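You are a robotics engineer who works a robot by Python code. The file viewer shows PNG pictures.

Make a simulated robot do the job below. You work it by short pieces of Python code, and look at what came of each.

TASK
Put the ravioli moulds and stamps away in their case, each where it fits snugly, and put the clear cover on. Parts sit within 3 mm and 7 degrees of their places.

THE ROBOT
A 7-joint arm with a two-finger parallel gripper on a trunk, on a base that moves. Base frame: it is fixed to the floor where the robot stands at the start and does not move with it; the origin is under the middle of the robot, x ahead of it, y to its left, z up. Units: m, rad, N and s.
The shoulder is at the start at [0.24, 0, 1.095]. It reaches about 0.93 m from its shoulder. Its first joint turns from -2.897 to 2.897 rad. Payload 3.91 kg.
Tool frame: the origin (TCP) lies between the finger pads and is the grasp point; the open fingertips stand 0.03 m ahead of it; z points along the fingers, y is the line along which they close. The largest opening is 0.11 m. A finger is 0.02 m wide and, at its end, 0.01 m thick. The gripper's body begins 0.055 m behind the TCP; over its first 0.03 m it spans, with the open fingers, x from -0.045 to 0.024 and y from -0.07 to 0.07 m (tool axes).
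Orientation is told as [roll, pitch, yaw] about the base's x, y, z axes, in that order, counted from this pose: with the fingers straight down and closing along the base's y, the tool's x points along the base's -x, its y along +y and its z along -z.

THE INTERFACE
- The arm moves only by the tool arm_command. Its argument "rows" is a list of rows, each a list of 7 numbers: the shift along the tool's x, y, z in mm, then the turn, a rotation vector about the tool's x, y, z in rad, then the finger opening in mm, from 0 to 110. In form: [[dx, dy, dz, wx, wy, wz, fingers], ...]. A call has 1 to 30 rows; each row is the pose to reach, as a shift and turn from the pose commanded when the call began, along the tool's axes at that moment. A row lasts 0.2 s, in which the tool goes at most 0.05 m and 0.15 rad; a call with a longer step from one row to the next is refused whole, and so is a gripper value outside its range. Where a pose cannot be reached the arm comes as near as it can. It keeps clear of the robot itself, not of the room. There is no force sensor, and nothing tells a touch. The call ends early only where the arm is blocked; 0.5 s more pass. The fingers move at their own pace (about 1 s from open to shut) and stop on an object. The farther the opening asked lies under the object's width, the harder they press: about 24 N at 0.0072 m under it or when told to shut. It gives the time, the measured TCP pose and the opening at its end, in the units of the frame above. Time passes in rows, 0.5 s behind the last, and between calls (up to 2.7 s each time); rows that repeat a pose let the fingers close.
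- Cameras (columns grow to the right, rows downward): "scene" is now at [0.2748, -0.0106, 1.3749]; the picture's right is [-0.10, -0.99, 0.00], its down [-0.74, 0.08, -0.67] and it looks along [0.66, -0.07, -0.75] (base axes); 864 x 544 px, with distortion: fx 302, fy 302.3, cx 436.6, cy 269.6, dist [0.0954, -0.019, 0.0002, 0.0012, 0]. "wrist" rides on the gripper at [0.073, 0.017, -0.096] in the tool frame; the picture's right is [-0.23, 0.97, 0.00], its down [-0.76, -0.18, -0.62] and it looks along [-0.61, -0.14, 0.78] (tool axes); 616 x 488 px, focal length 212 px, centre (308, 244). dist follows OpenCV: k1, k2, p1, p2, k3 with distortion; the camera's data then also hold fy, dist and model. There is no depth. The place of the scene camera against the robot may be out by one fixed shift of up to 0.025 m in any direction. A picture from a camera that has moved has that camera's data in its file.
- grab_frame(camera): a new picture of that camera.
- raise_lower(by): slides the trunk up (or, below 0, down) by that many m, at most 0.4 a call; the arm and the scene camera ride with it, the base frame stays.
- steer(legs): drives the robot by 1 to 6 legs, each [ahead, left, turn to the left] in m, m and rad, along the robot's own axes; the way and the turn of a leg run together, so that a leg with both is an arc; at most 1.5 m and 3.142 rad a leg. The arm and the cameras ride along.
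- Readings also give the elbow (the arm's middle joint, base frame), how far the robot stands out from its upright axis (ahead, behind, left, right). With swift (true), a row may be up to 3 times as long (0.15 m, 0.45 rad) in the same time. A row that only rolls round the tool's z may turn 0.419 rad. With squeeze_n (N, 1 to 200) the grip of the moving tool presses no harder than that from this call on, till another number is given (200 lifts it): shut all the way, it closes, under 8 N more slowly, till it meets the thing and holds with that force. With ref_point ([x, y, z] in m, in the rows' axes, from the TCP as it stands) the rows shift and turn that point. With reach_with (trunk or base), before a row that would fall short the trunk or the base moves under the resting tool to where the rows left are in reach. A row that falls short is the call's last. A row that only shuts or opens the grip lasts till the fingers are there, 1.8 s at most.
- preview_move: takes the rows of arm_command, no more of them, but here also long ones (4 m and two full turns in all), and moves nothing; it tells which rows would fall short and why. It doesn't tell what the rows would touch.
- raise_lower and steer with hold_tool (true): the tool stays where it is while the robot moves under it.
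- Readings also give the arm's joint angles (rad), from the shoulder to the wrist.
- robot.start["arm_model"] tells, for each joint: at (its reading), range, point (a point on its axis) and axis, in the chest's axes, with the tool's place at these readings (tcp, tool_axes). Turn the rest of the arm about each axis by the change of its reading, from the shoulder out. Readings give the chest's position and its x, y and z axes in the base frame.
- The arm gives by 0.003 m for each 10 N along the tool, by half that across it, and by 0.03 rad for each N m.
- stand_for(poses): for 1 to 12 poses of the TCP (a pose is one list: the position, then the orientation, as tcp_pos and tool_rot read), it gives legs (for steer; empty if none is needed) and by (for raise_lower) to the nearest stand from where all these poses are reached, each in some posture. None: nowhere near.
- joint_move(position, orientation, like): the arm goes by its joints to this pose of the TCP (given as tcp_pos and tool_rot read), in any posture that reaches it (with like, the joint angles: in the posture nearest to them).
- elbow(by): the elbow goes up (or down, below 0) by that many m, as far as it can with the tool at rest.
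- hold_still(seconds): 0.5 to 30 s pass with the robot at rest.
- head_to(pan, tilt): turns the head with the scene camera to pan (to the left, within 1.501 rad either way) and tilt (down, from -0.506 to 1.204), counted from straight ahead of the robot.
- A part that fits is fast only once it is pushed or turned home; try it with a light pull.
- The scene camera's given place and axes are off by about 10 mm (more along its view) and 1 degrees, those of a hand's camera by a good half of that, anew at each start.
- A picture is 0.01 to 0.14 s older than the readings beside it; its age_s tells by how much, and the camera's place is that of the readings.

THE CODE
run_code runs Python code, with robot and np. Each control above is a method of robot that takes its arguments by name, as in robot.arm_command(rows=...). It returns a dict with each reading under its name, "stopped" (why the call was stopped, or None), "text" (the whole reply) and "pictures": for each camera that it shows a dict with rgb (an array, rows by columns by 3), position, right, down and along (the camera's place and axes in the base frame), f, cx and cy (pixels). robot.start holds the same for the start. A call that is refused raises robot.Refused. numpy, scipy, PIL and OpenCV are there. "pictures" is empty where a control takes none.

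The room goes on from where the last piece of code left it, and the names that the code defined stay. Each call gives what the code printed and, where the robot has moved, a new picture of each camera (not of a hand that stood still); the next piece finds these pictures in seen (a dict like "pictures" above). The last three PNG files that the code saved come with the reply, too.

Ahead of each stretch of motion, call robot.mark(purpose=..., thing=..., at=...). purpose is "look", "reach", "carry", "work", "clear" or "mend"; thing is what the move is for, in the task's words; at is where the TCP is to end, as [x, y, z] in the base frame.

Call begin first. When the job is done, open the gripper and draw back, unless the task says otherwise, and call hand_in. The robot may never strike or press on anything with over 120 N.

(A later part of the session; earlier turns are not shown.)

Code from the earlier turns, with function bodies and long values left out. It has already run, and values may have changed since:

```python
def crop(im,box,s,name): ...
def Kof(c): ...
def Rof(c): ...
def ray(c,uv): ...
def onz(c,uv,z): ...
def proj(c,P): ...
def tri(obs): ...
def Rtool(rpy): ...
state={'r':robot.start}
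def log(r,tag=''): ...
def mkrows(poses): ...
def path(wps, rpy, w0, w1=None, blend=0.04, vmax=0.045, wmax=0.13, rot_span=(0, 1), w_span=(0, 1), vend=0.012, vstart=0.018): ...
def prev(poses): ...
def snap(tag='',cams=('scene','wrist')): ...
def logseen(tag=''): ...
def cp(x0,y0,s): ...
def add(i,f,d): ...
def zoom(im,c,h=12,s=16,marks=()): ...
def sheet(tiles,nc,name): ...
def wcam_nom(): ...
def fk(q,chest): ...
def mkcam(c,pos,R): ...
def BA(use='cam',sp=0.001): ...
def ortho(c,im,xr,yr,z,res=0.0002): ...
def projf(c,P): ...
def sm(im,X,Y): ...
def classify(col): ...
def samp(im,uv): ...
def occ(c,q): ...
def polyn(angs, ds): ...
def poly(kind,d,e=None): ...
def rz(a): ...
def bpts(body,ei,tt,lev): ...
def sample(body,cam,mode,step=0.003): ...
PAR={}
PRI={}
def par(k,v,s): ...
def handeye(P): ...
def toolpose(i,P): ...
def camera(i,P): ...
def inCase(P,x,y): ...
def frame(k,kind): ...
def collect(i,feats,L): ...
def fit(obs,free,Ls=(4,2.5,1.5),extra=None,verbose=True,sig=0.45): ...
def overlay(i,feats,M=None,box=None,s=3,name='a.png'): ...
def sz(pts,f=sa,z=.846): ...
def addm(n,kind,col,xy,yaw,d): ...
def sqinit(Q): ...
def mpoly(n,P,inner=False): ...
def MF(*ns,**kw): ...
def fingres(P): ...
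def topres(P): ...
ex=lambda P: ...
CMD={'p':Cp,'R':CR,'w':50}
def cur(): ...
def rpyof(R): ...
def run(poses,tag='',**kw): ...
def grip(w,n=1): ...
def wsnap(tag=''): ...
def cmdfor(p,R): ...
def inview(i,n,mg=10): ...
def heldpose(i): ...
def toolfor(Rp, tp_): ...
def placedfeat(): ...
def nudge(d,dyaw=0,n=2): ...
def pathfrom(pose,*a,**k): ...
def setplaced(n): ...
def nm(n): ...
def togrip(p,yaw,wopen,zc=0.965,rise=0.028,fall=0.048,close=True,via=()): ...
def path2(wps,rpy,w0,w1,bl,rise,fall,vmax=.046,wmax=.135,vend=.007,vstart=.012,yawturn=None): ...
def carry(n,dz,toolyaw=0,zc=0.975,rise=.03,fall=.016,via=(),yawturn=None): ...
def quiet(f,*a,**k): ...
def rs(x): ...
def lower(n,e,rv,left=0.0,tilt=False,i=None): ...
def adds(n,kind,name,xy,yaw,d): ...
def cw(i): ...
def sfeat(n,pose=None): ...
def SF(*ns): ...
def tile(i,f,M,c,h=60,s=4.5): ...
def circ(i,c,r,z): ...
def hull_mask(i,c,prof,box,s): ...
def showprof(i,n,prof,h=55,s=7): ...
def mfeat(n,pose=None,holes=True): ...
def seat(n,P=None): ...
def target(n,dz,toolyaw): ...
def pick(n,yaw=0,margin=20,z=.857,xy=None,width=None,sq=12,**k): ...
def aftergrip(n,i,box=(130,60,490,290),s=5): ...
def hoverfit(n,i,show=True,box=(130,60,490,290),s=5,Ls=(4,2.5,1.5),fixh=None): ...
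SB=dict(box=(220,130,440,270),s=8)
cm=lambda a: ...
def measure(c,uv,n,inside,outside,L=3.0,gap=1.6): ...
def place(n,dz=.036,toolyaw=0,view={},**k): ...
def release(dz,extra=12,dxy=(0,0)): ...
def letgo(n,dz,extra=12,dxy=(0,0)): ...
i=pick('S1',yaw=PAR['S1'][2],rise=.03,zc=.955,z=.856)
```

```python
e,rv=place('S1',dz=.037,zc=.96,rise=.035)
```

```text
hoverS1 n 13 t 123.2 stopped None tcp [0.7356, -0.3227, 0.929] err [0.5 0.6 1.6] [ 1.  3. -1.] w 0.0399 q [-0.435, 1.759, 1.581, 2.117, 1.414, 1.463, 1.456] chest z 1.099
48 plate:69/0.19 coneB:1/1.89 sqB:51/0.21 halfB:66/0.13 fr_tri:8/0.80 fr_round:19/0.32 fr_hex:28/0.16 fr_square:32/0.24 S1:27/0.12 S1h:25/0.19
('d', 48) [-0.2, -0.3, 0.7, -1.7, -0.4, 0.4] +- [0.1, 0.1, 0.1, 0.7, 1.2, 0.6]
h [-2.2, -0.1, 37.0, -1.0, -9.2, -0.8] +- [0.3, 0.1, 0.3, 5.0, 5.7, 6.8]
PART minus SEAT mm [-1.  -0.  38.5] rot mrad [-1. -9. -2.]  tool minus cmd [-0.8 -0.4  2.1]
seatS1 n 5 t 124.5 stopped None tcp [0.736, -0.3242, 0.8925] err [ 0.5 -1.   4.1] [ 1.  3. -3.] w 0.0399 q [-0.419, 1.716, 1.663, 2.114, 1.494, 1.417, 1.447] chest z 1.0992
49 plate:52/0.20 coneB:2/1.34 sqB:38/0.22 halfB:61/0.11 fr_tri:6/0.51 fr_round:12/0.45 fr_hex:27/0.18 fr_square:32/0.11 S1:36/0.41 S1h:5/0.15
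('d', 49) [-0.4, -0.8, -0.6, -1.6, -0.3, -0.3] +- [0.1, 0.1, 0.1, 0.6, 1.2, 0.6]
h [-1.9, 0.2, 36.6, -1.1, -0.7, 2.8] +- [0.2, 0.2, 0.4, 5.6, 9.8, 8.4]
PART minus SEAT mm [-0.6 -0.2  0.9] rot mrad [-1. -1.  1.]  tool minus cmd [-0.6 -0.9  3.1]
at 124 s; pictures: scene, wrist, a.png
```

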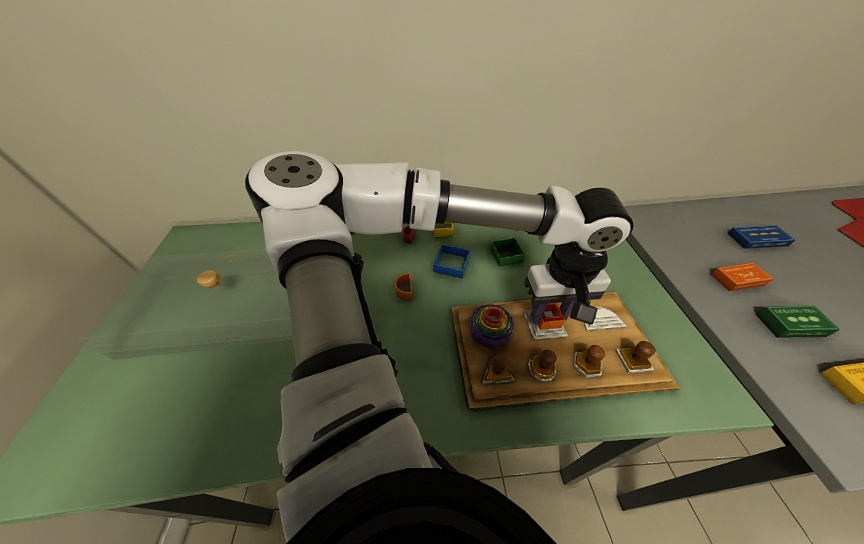

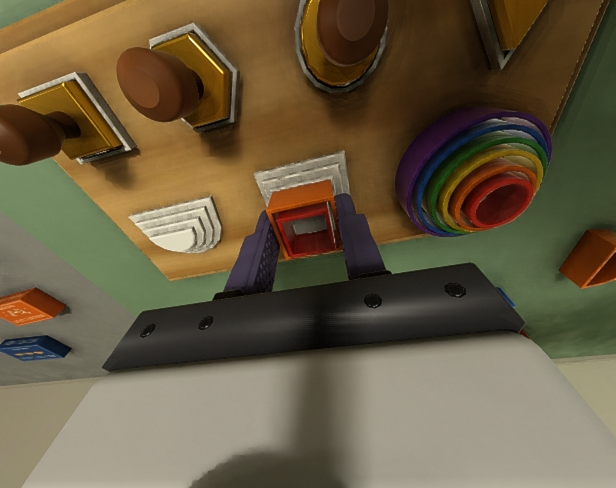

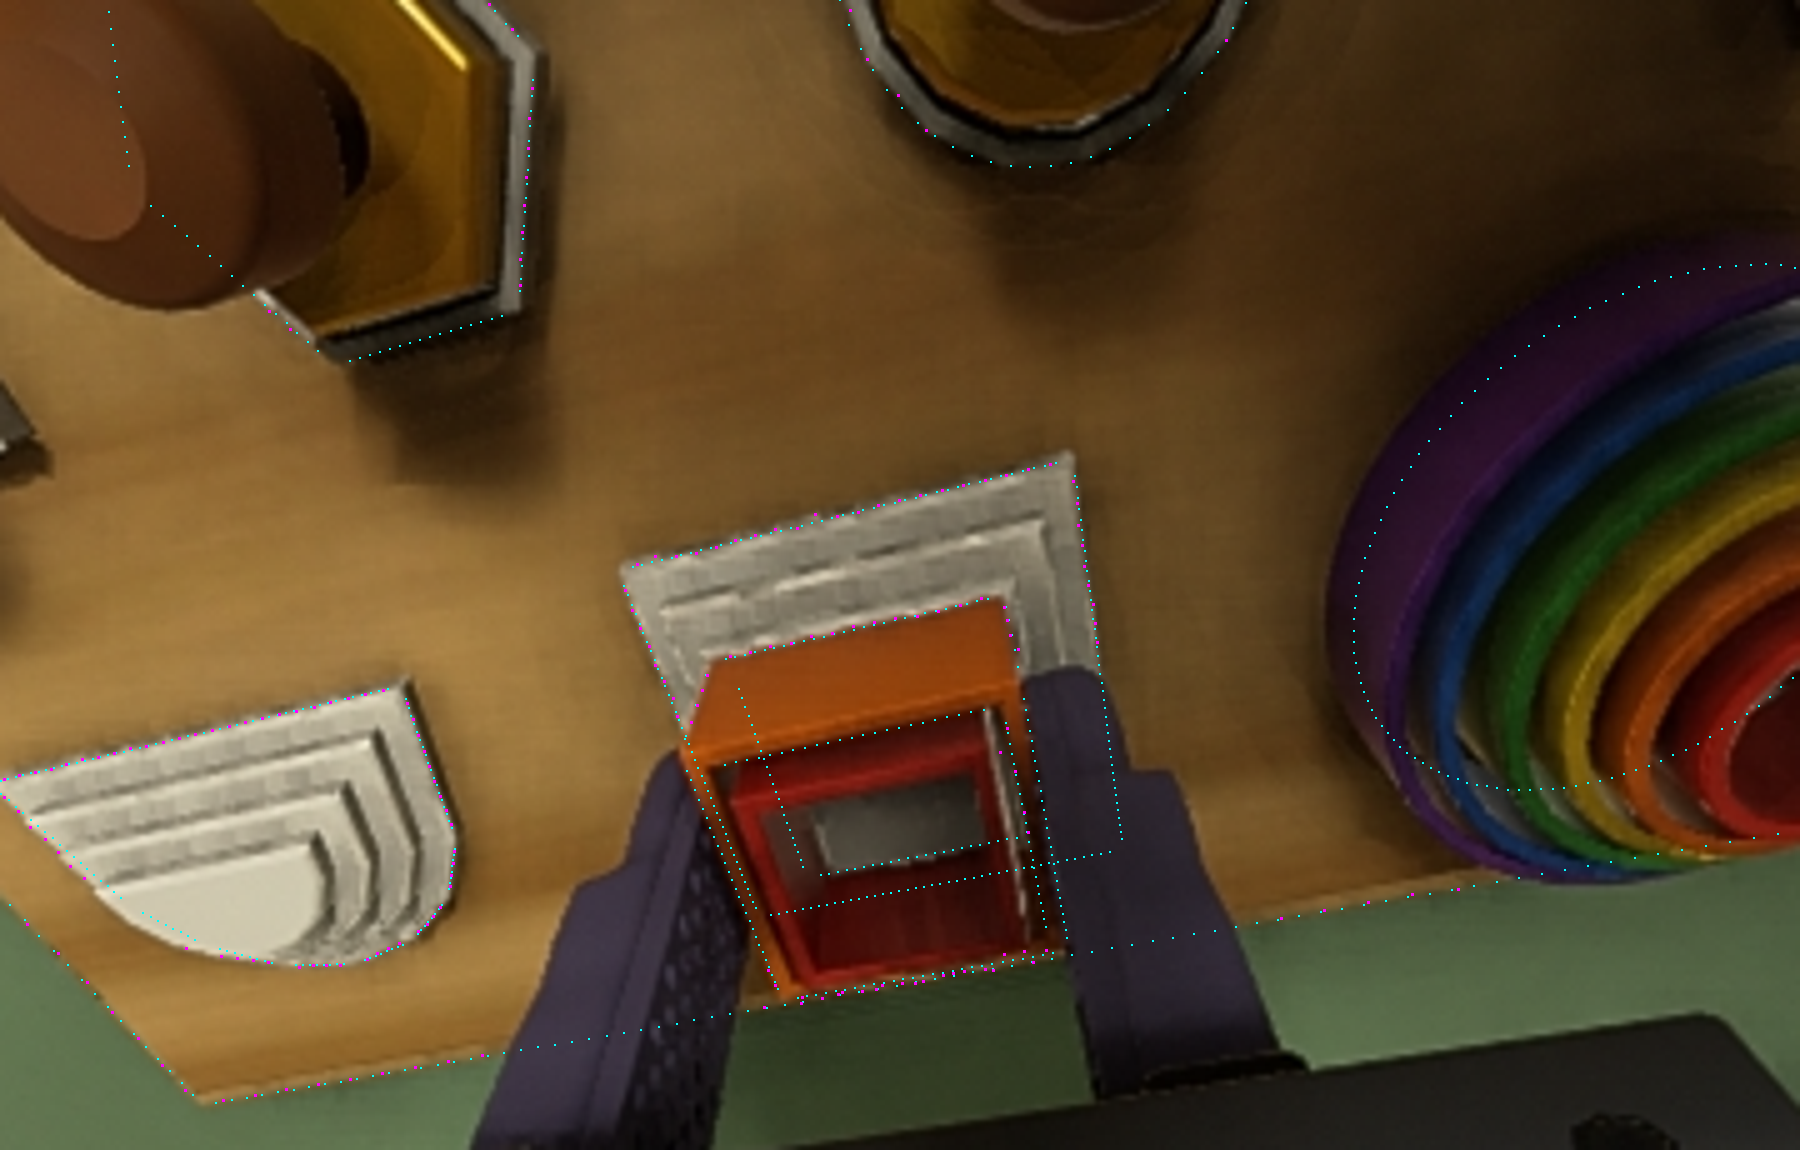

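```python
letgo('S1',0)
i=pick('S2',yaw=PAR['S2'][2],rise=.034,zc=.96,z=.856); aftergrip('S2',i,**SB)
```

```text
openS1 n 1 t 125.4 stopped None tcp [0.7354, -0.3239, 0.8894] err [-0.1 -0.7  1. ] [ 1.  3. -3.] w 0.0521 q [-0.419, 1.714, 1.665, 2.115, 1.496, 1.415, 1.445] chest z 1.0989
gripS2 n 15 t 129.9 stopped None tcp [1.0567, -0.1637, 0.8525] err [-1.8 -1.3 -3. ] [-3.  0. -6.] w 0.0503 q [-0.379, 1.566, 1.681, 1.016, 1.518, 1.473, 2.55] chest z 1.0973
50 S2:49/0.09 S2h:34/0.10 D0:43/0.07
('d', 50) [0.8, 0.3, 0.7, 0.1, 0.1, -0.4] +- [0.6, 0.6, 0.3, 1.7, 1.7, 1.8]
S2 [1055.2, -163.5, -38.6] +- [0.6, 0.6, 4.3]
S2_d [25.5] +- [0.1]
D0 [1033.6, -76.6, 1306.7] +- [0.6, 0.6, 6.8]
in hand [ 1.8 -0.1 33.7  0.   0.   0. ] yaw 0.006
at 130 s; pictures: scene, wrist, a.png
```

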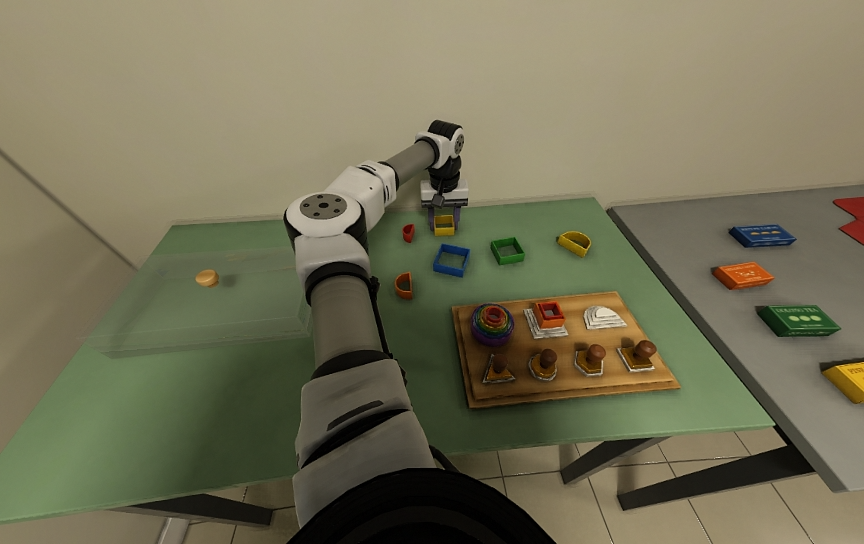

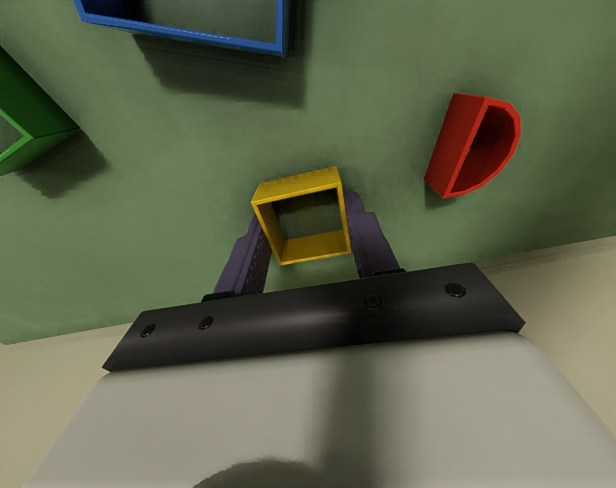

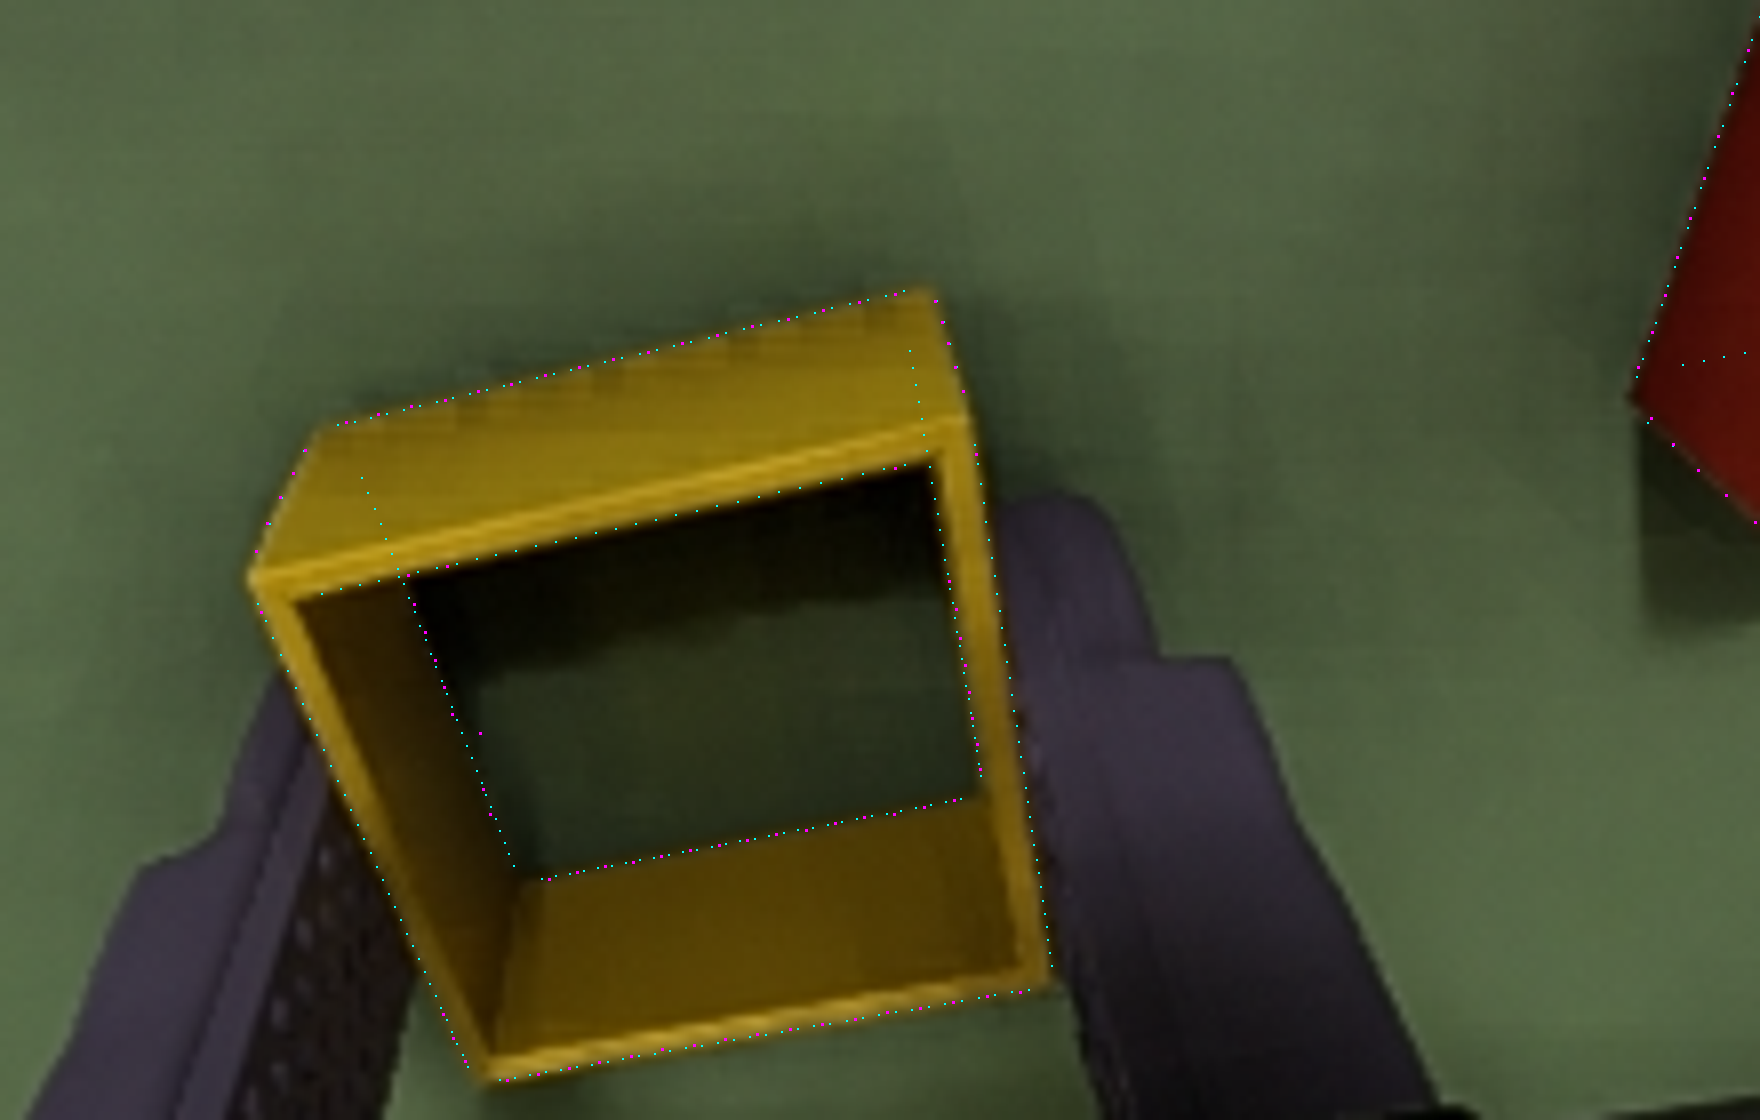

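```python
e,rv=place('S2',dz=.037,zc=.96,rise=.035)
```

```text
hoverS2 n 14 t 133.0 stopped None tcp [0.7374, -0.3214, 0.9225] err [-1.4  1.8  3.2] [ 3. -2. -4.] w 0.05 q [-0.431, 1.758, 1.592, 2.108, 1.424, 1.463, 1.464] chest z 1.0973
51 plate:62/0.20 sqB:47/0.28 halfB:66/0.15 fr_tri:6/0.32 fr_round:17/0.26 fr_hex:30/0.24 fr_square:33/0.16 S2:37/0.14 S2h:38/0.26
('d', 51) [0.6, -0.2, 1.1, -1.7, -0.6, 1.3] +- [0.1, 0.1, 0.1, 0.7, 1.2, 0.6]
h [1.7, -0.2, 33.8, 2.1, -2.7, -5.2] +- [0.2, 0.1, 0.3, 4.9, 4.0, 4.4]
PART minus SEAT mm [-1.1  0.8 40.8] rot mrad [ 4. -7. -8.]  tool minus cmd [-0.9  0.3  4.4]
HOLD
51 plate:62/0.20 sqB:47/0.28 halfB:66/0.14 fr_tri:6/0.32 fr_round:17/0.26 fr_hex:30/0.24 fr_square:33/0.16 S2:37/0.14 S2h:38/0.27
('d', 51) [0.6, -0.2, 1.1, -1.7, -0.6, 1.3] +- [0.1, 0.1, 0.1, 0.7, 1.2, 0.6]
h [1.6, -0.2, 33.8, 2.8, -3.0, -4.2] +- [0.2, 0.1, 0.3, 4.8, 4.0, 4.3]
PART minus SEAT mm [-1.1  0.8 40.8] rot mrad [ 5. -7. -7.]  tool minus cmd [-0.9  0.3  4.4]
at 133 s; pictures: scene, wrist, a.png
```

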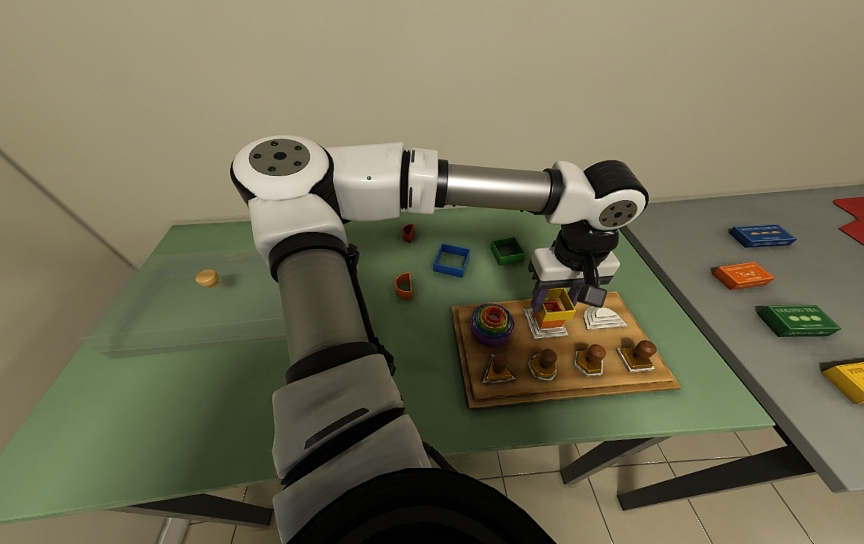

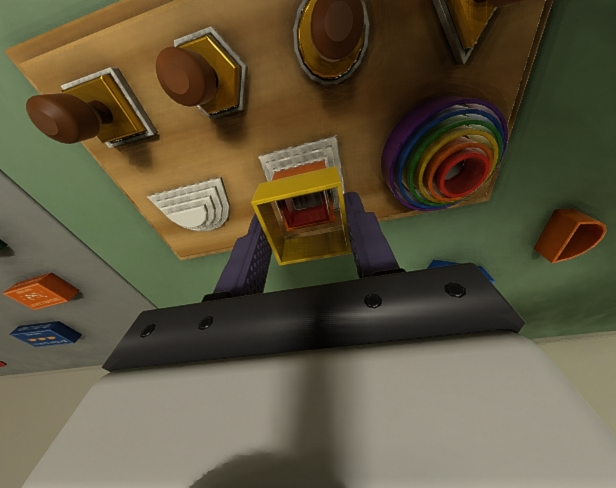

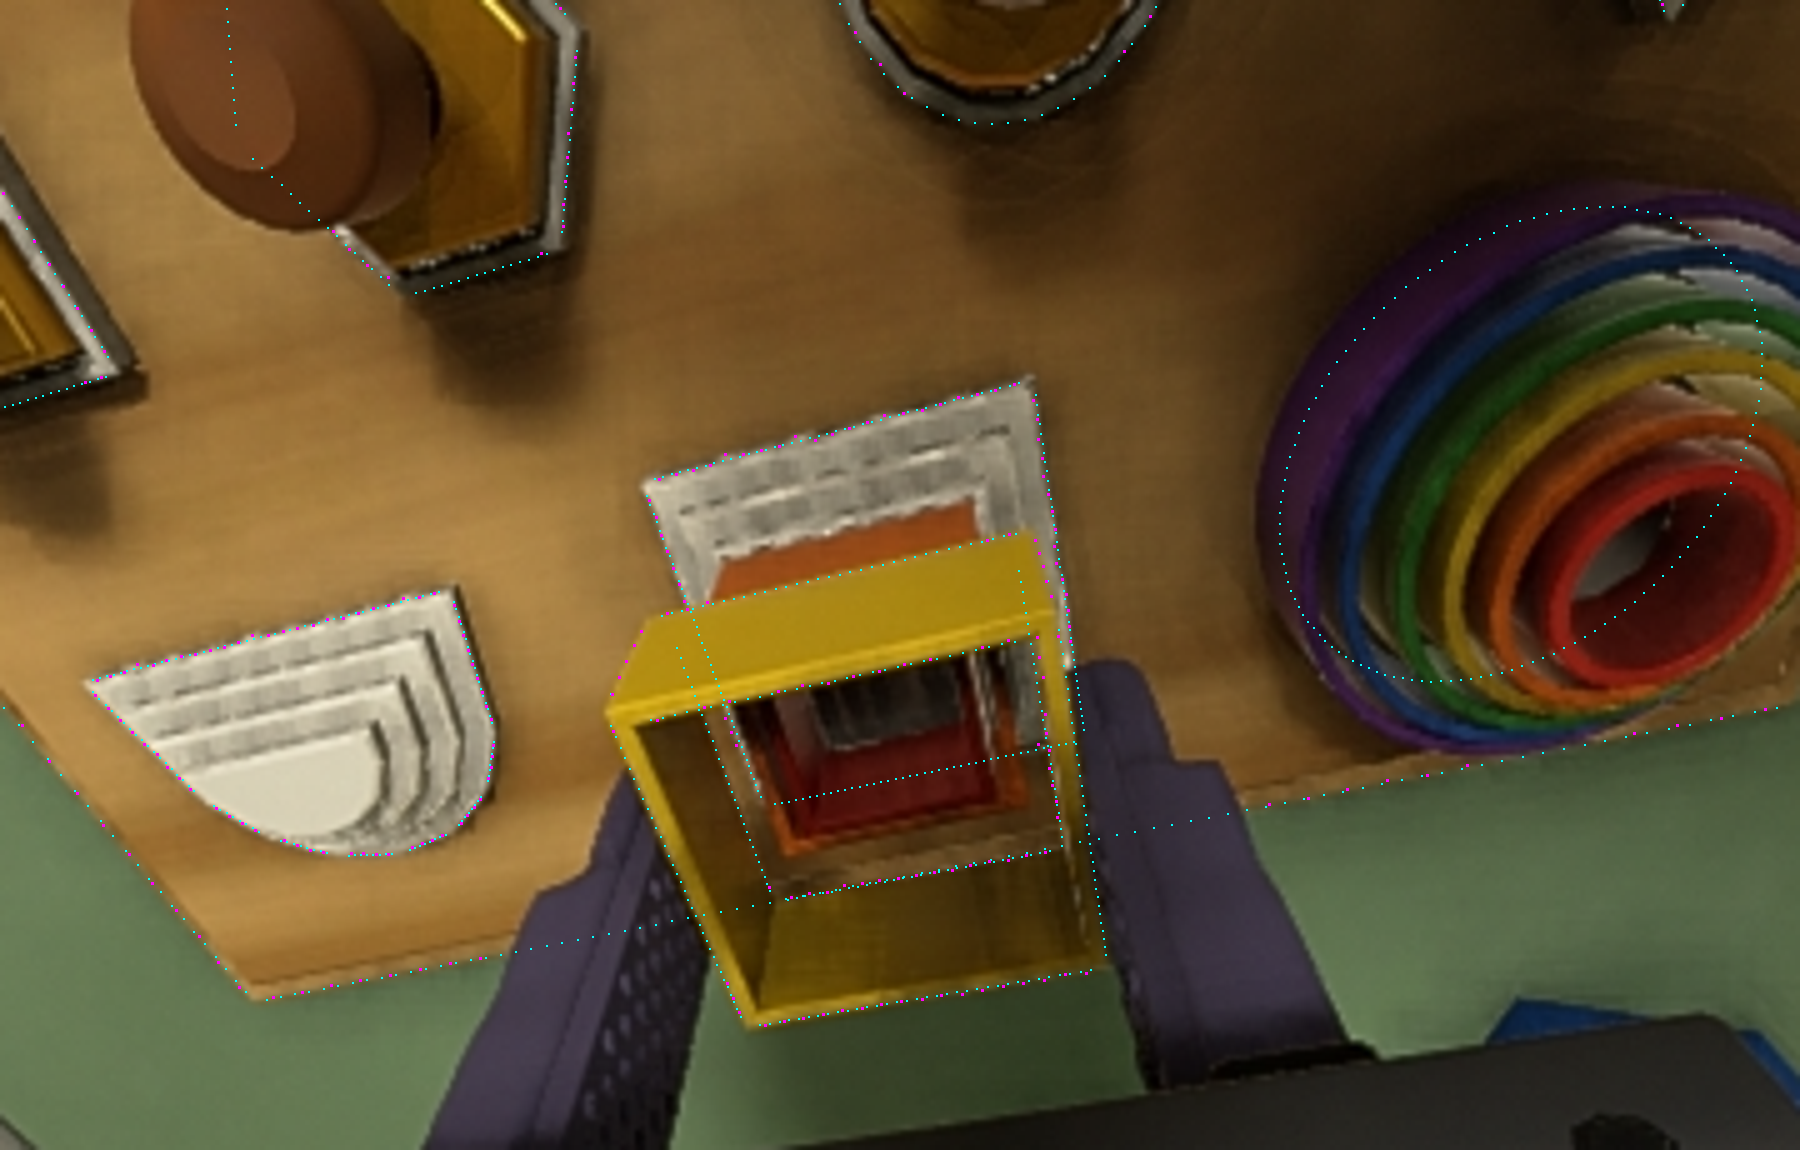

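```python
i=lower('S2',e,rv,left=.0008); e,rv=hoverfit('S2',i,Ls=(3,2,1.5))
```

```text
seatS2 n 5 t 134.4 stopped None tcp [0.7393, -0.3241, 0.8821] err [ 0.  -0.4  2.9] [-2. -2. -2.] w 0.05 q [-0.415, 1.71, 1.676, 2.107, 1.508, 1.412, 1.445] chest z 1.0974
52 plate:41/0.22 coneB:1/1.39 sqB:36/0.14 halfB:59/0.12 fr_tri:3/0.49 fr_round:11/0.30 fr_hex:27/0.15 fr_square:28/0.09 S2:33/0.17 S2h:2/0.38
('d', 52) [0.1, 0.2, 0.8, 3.2, 0.8, -0.0] +- [0.1, 0.1, 0.1, 0.6, 1.2, 0.6]
h [1.7, -0.1, 33.7, 0.2, 0.9, -2.5] +- [0.2, 0.2, 0.4, 5.6, 8.4, 5.7]
PART minus SEAT mm [-0.4 -0.6 -0. ] rot mrad [ 3. -2.  2.]  tool minus cmd [-0.5 -0.8  3.5]
at 134 s; pictures: scene, wrist, a.png
```

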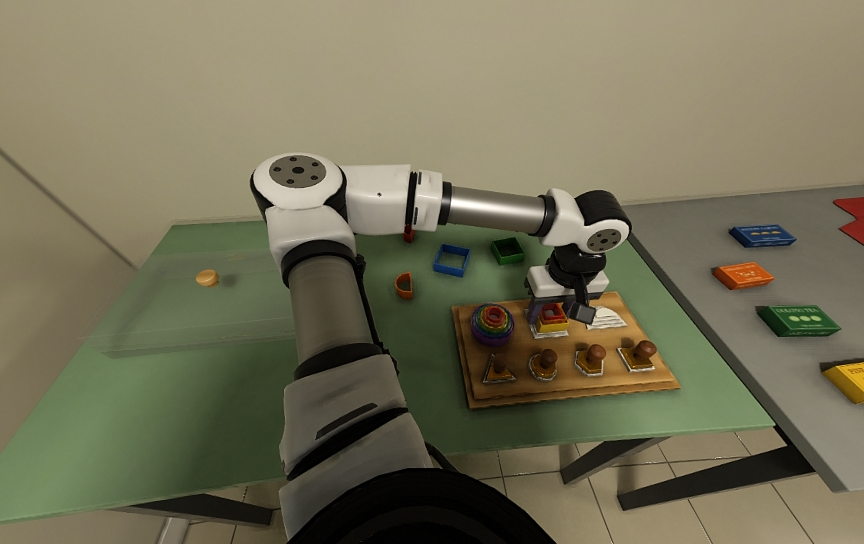

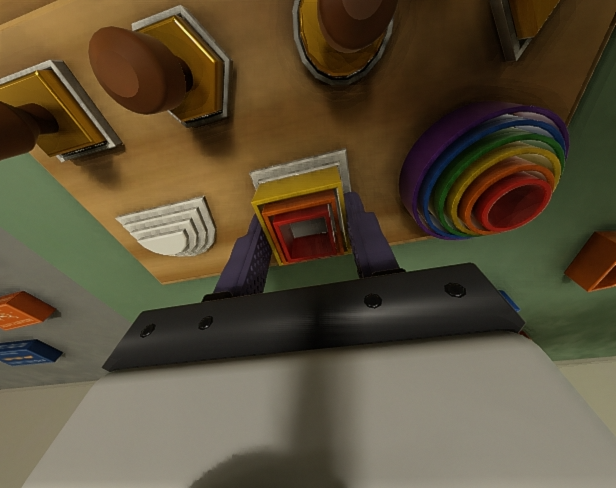

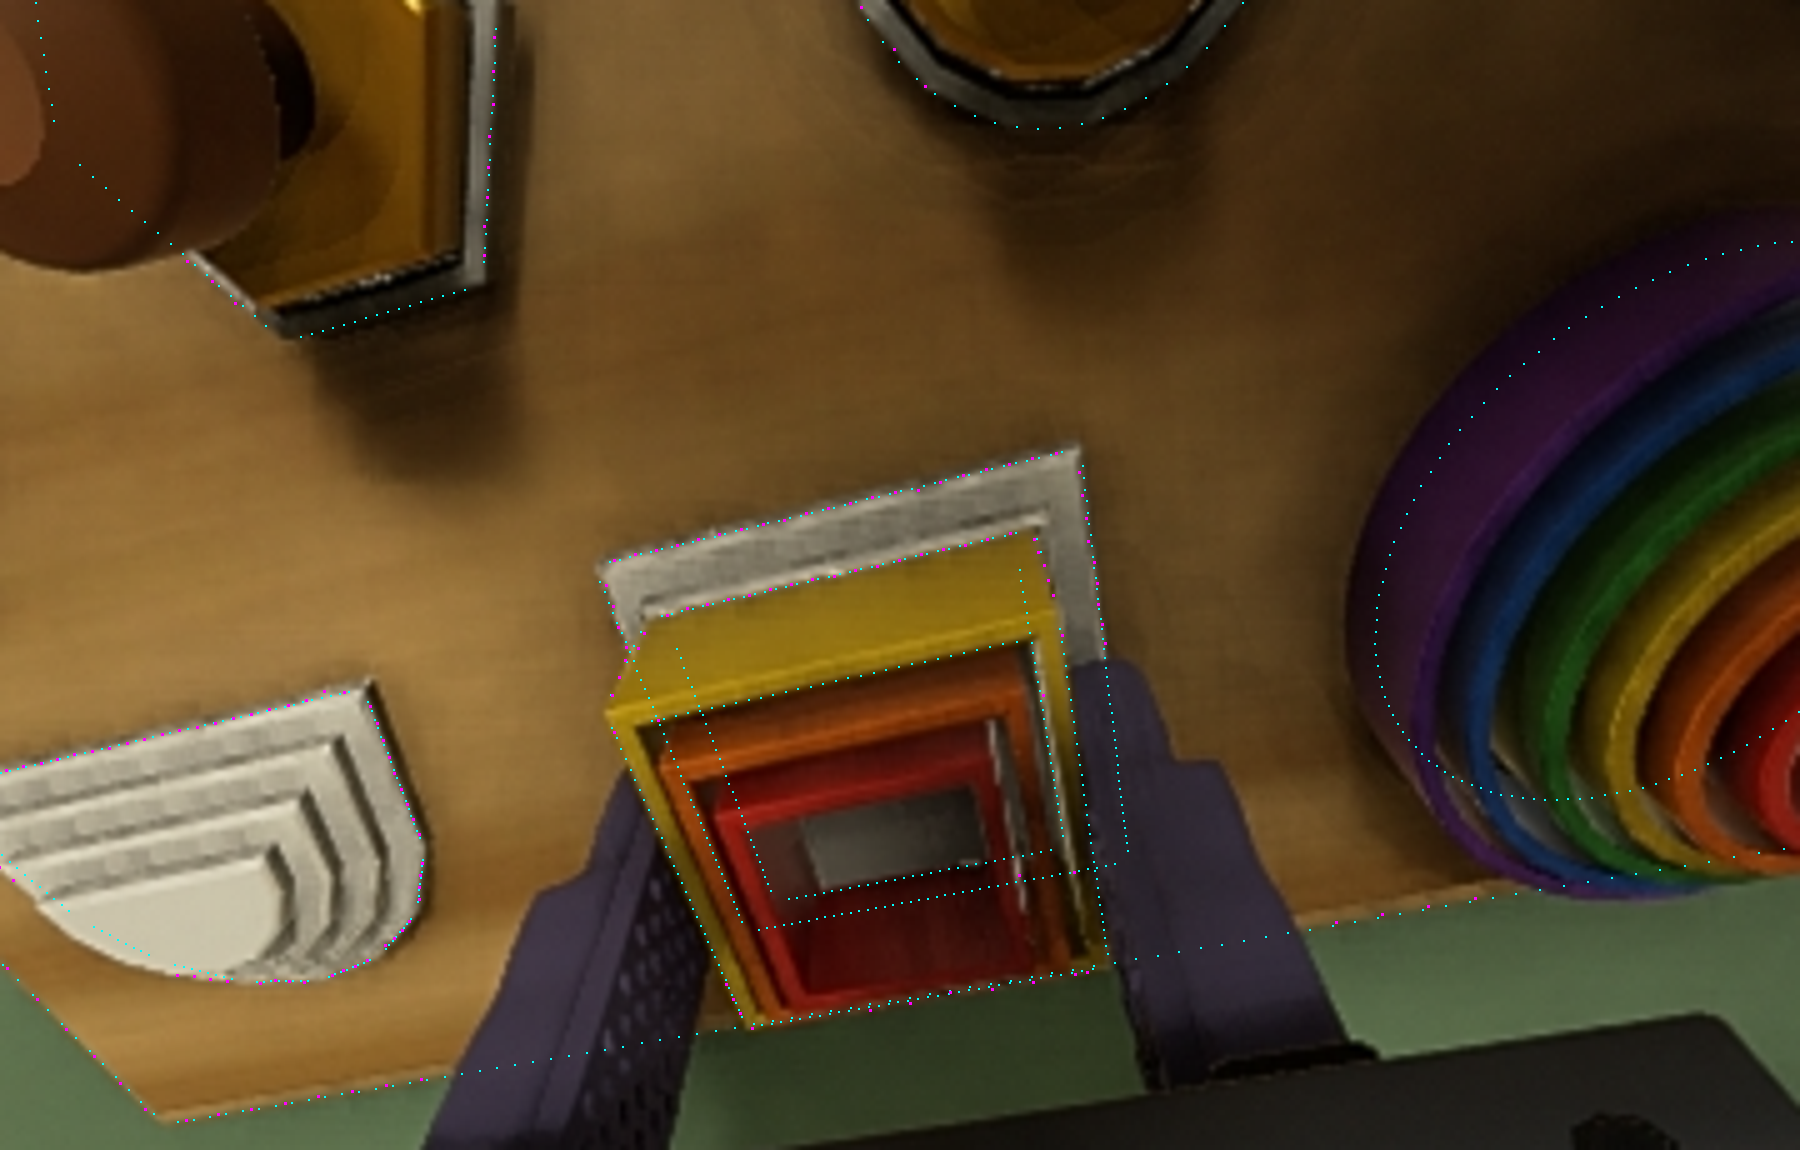

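```python
letgo('S2',0)
i=pick('S3',yaw=PAR['S3'][2],rise=.044,zc=.96,z=.857); aftergrip('S3',i)
```

```text
openS2 n 1 t 135.2 stopped None tcp [0.7385, -0.3254, 0.8827] err [-0.8 -1.7  3.5] [-2.  0. -2.] w 0.0623 q [-0.412, 1.709, 1.677, 2.105, 1.51, 1.41, 1.443] chest z 1.0972
gripS3 n 12 t 139.3 stopped None tcp [0.9429, -0.3062, 0.8566] err [-1.5 -1.5  0.1] [-5.  1. -5.] w 0.06 q [-0.316, 1.614, 1.714, 1.433, 1.506, 1.431, 1.908] chest z 1.0973
53 S3:60/0.15 S3h:30/0.09 S4:76/0.25 S4h:58/0.35 D0:32/0.17 D0h:9/0.60 D2:73/0.34 D2h:6/1.19
('d', 53) [0.5, 0.9, -0.0, -1.7, -2.5, -0.1] +- [0.5, 0.5, 0.2, 0.8, 1.4, 1.6]
S3 [945.9, -305.7, 127.2] +- [0.5, 0.5, 3.8]
S3_d [30.4] +- [0.1]
S4 [929.3, -168.5, -399.8] +- [0.5, 0.5, 3.0]
D0 [1033.1, -77.1, 1308.1] +- [0.6, 0.6, 13.8]
D2 [950.2, -469.3, -950.3] +- [0.6, 0.6, 7.9]
in hand [-2.2 -0.1 37.1  0.   0.   0. ] yaw 0.005
at 139 s; pictures: scene, wrist, a.png
```

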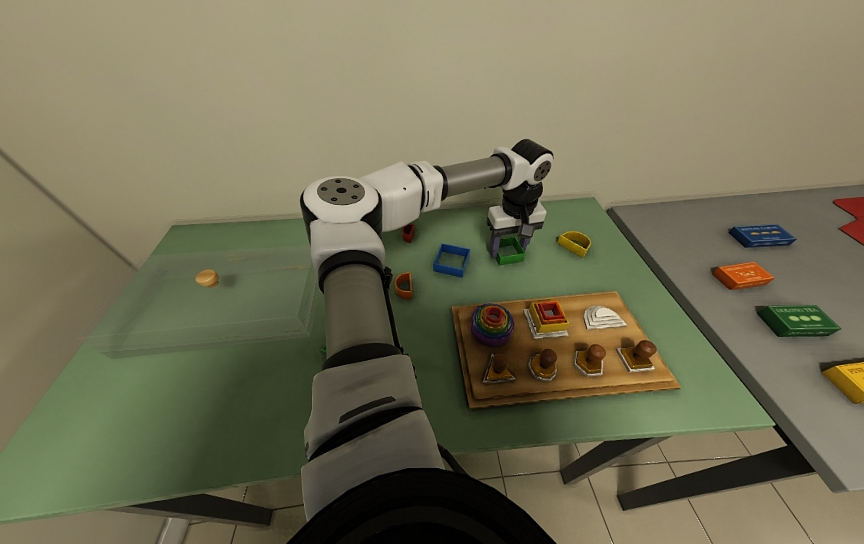

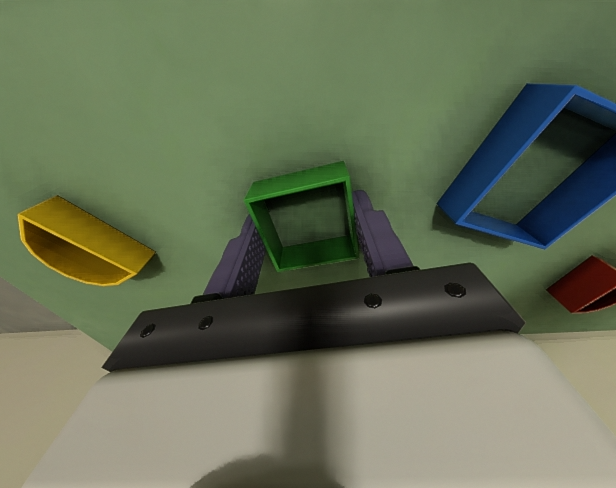

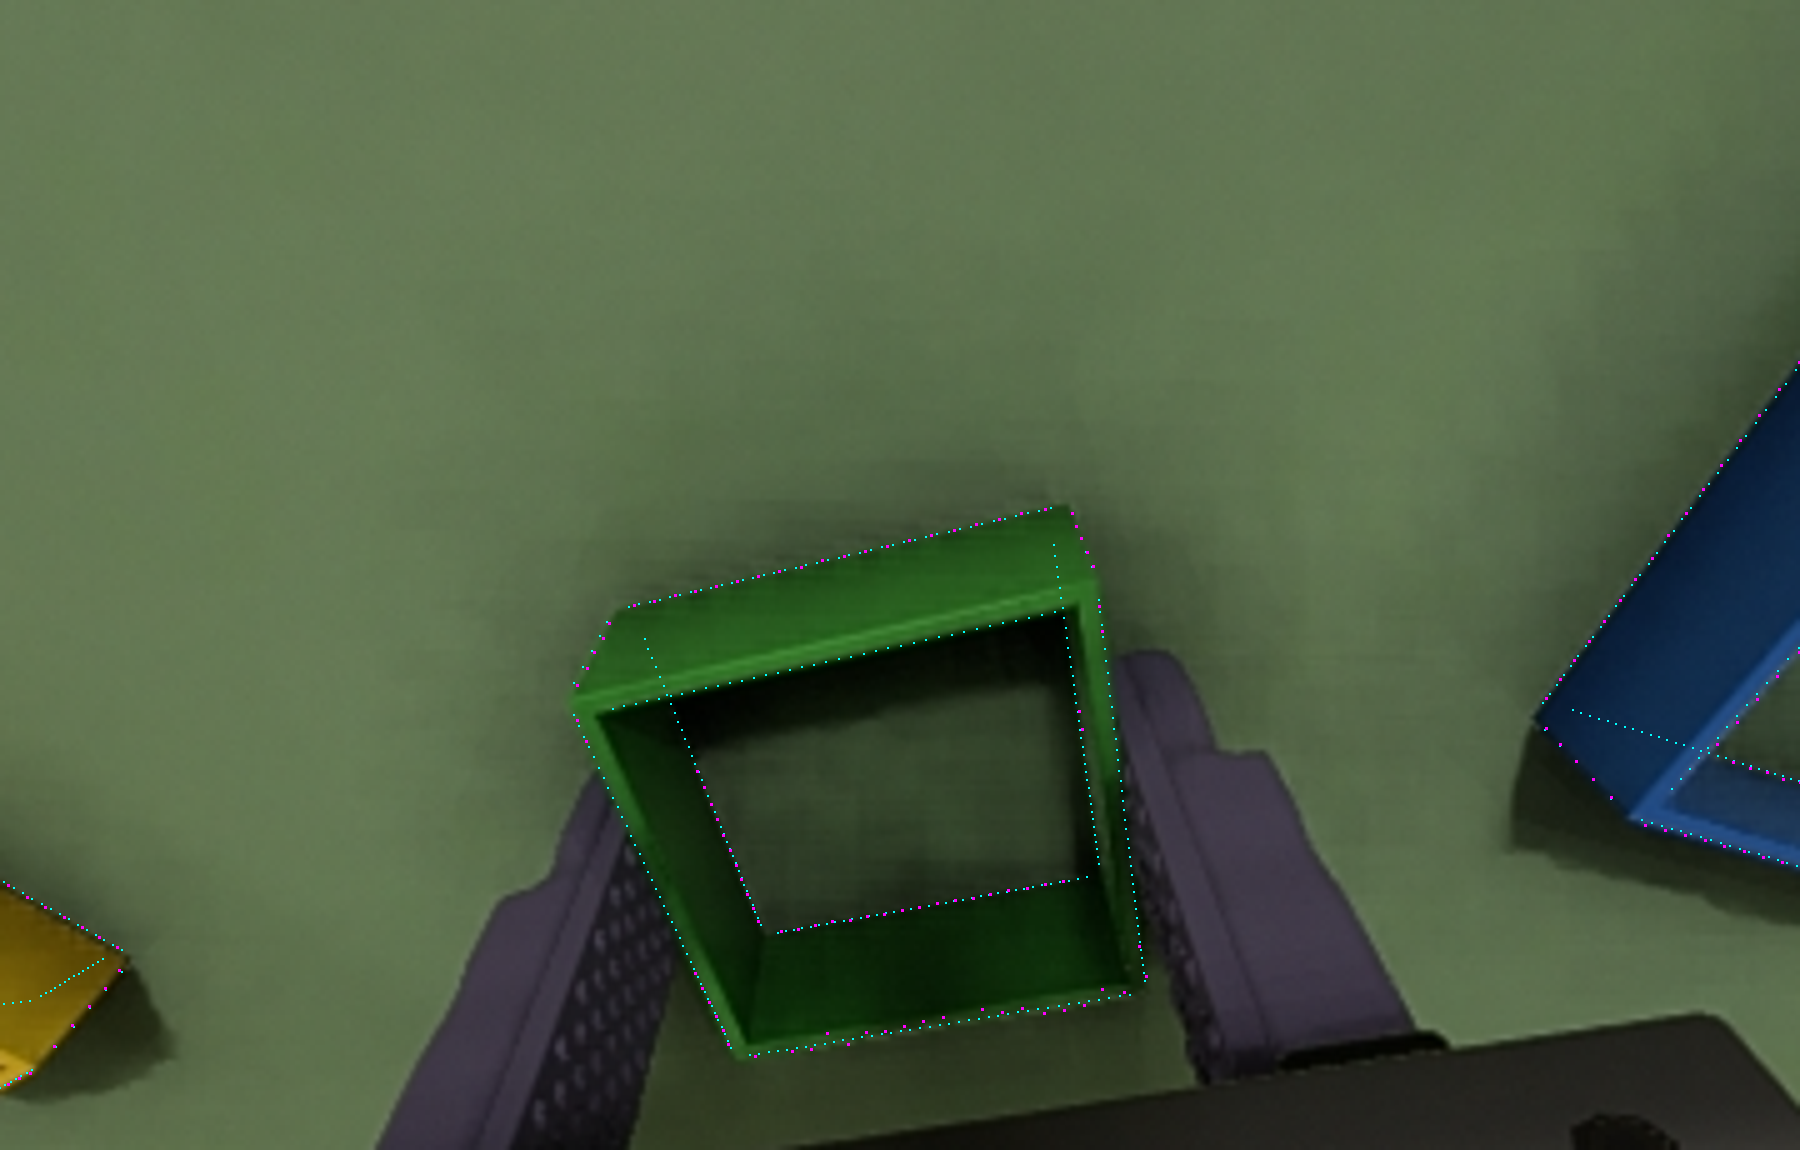

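```python
OFF={'p':np.array([-.0003,-.0005,.0015]),'r':np.array([-.001,0,-.002])}
def place(n,dz=.036,toolyaw=0,view={},**k):
    i=carry(n,dz,toolyaw,**k)
    if i is None: return None,None
    e,rv=hoverfit(n,i,show=False,Ls=(3,2,1.5))
    slip=np.abs(PAR['h']-PRI['h'])
    if np.linalg.norm(e[:2])>.004 or slip[:3].max()>.001 or slip[3:].max()>.02 or abs(e[2]-dz)>.004 or abs(rv[2])>.03:
        print('HOLD'); hoverfit(n,i,**view); return e,rv
    off=toolpose(i,PAR)[0][2]-CMD['p'][2]
    i=lower(n,e,rv,left=.5*(off-.0025)); return hoverfit(n,i,Ls=(3,2,1.5),**view)
e,rv=place('S3',dz=.038,zc=.96,rise=.035,fall=.02)
```

```text
hoverS3 n 11 t 141.9 stopped None tcp [0.7342, -0.3236, 0.9193] err [-1.3 -0.6  1.7] [-2.  4. -1.] w 0.0601 q [-0.431, 1.733, 1.597, 2.117, 1.443, 1.454, 1.449] chest z 1.1008
54 plate:67/0.20 coneB:1/1.98 sqB:29/0.13 halfB:65/0.20 fr_tri:9/1.42 fr_round:19/0.38 fr_hex:28/0.22 fr_square:34/0.25 S3:63/0.20 S3h:38/0.26
('d', 54) [-0.8, -0.9, 0.4, 0.2, 0.8, 1.7] +- [0.1, 0.1, 0.1, 0.7, 1.2, 0.6]
h [-2.5, -0.1, 37.5, -2.8, -4.6, 0.7] +- [0.1, 0.1, 0.2, 5.0, 3.4, 3.6]
PART minus SEAT mm [-1.5 -1.5 38.4] rot mrad [-6.  0.  1.]  tool minus cmd [-1.9 -1.9  2.3]
seatS3 n 5 t 143.1 stopped None tcp [0.7365, -0.323, 0.8816] err [ 0.2 -0.9  2.5] [-4.  2. -0.] w 0.06 q [-0.428, 1.688, 1.679, 2.119, 1.527, 1.407, 1.445] chest z 1.1009
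55 plate:33/0.17 coneB:1/1.79 sqB:24/0.09 halfB:57/0.13 fr_tri:5/0.65 fr_round:13/0.55 fr_hex:26/0.19 fr_square:30/0.17 S3:39/0.09 S3h:18/0.09
('d', 55) [-0.0, 0.0, 0.7, -3.6, 1.7, -0.2] +- [0.1, 0.1, 0.1, 0.7, 1.2, 0.6]
h [-2.4, 0.0, 37.3, -0.1, 4.3, 2.8] +- [0.2, 0.2, 0.3, 5.4, 4.2, 3.8]
PART minus SEAT mm [0.9 0.8 1.2] rot mrad [-5.  8.  3.]  tool minus cmd [-0.2 -0.6  3.4]
at 143 s; pictures: scene, wrist, a.png
```

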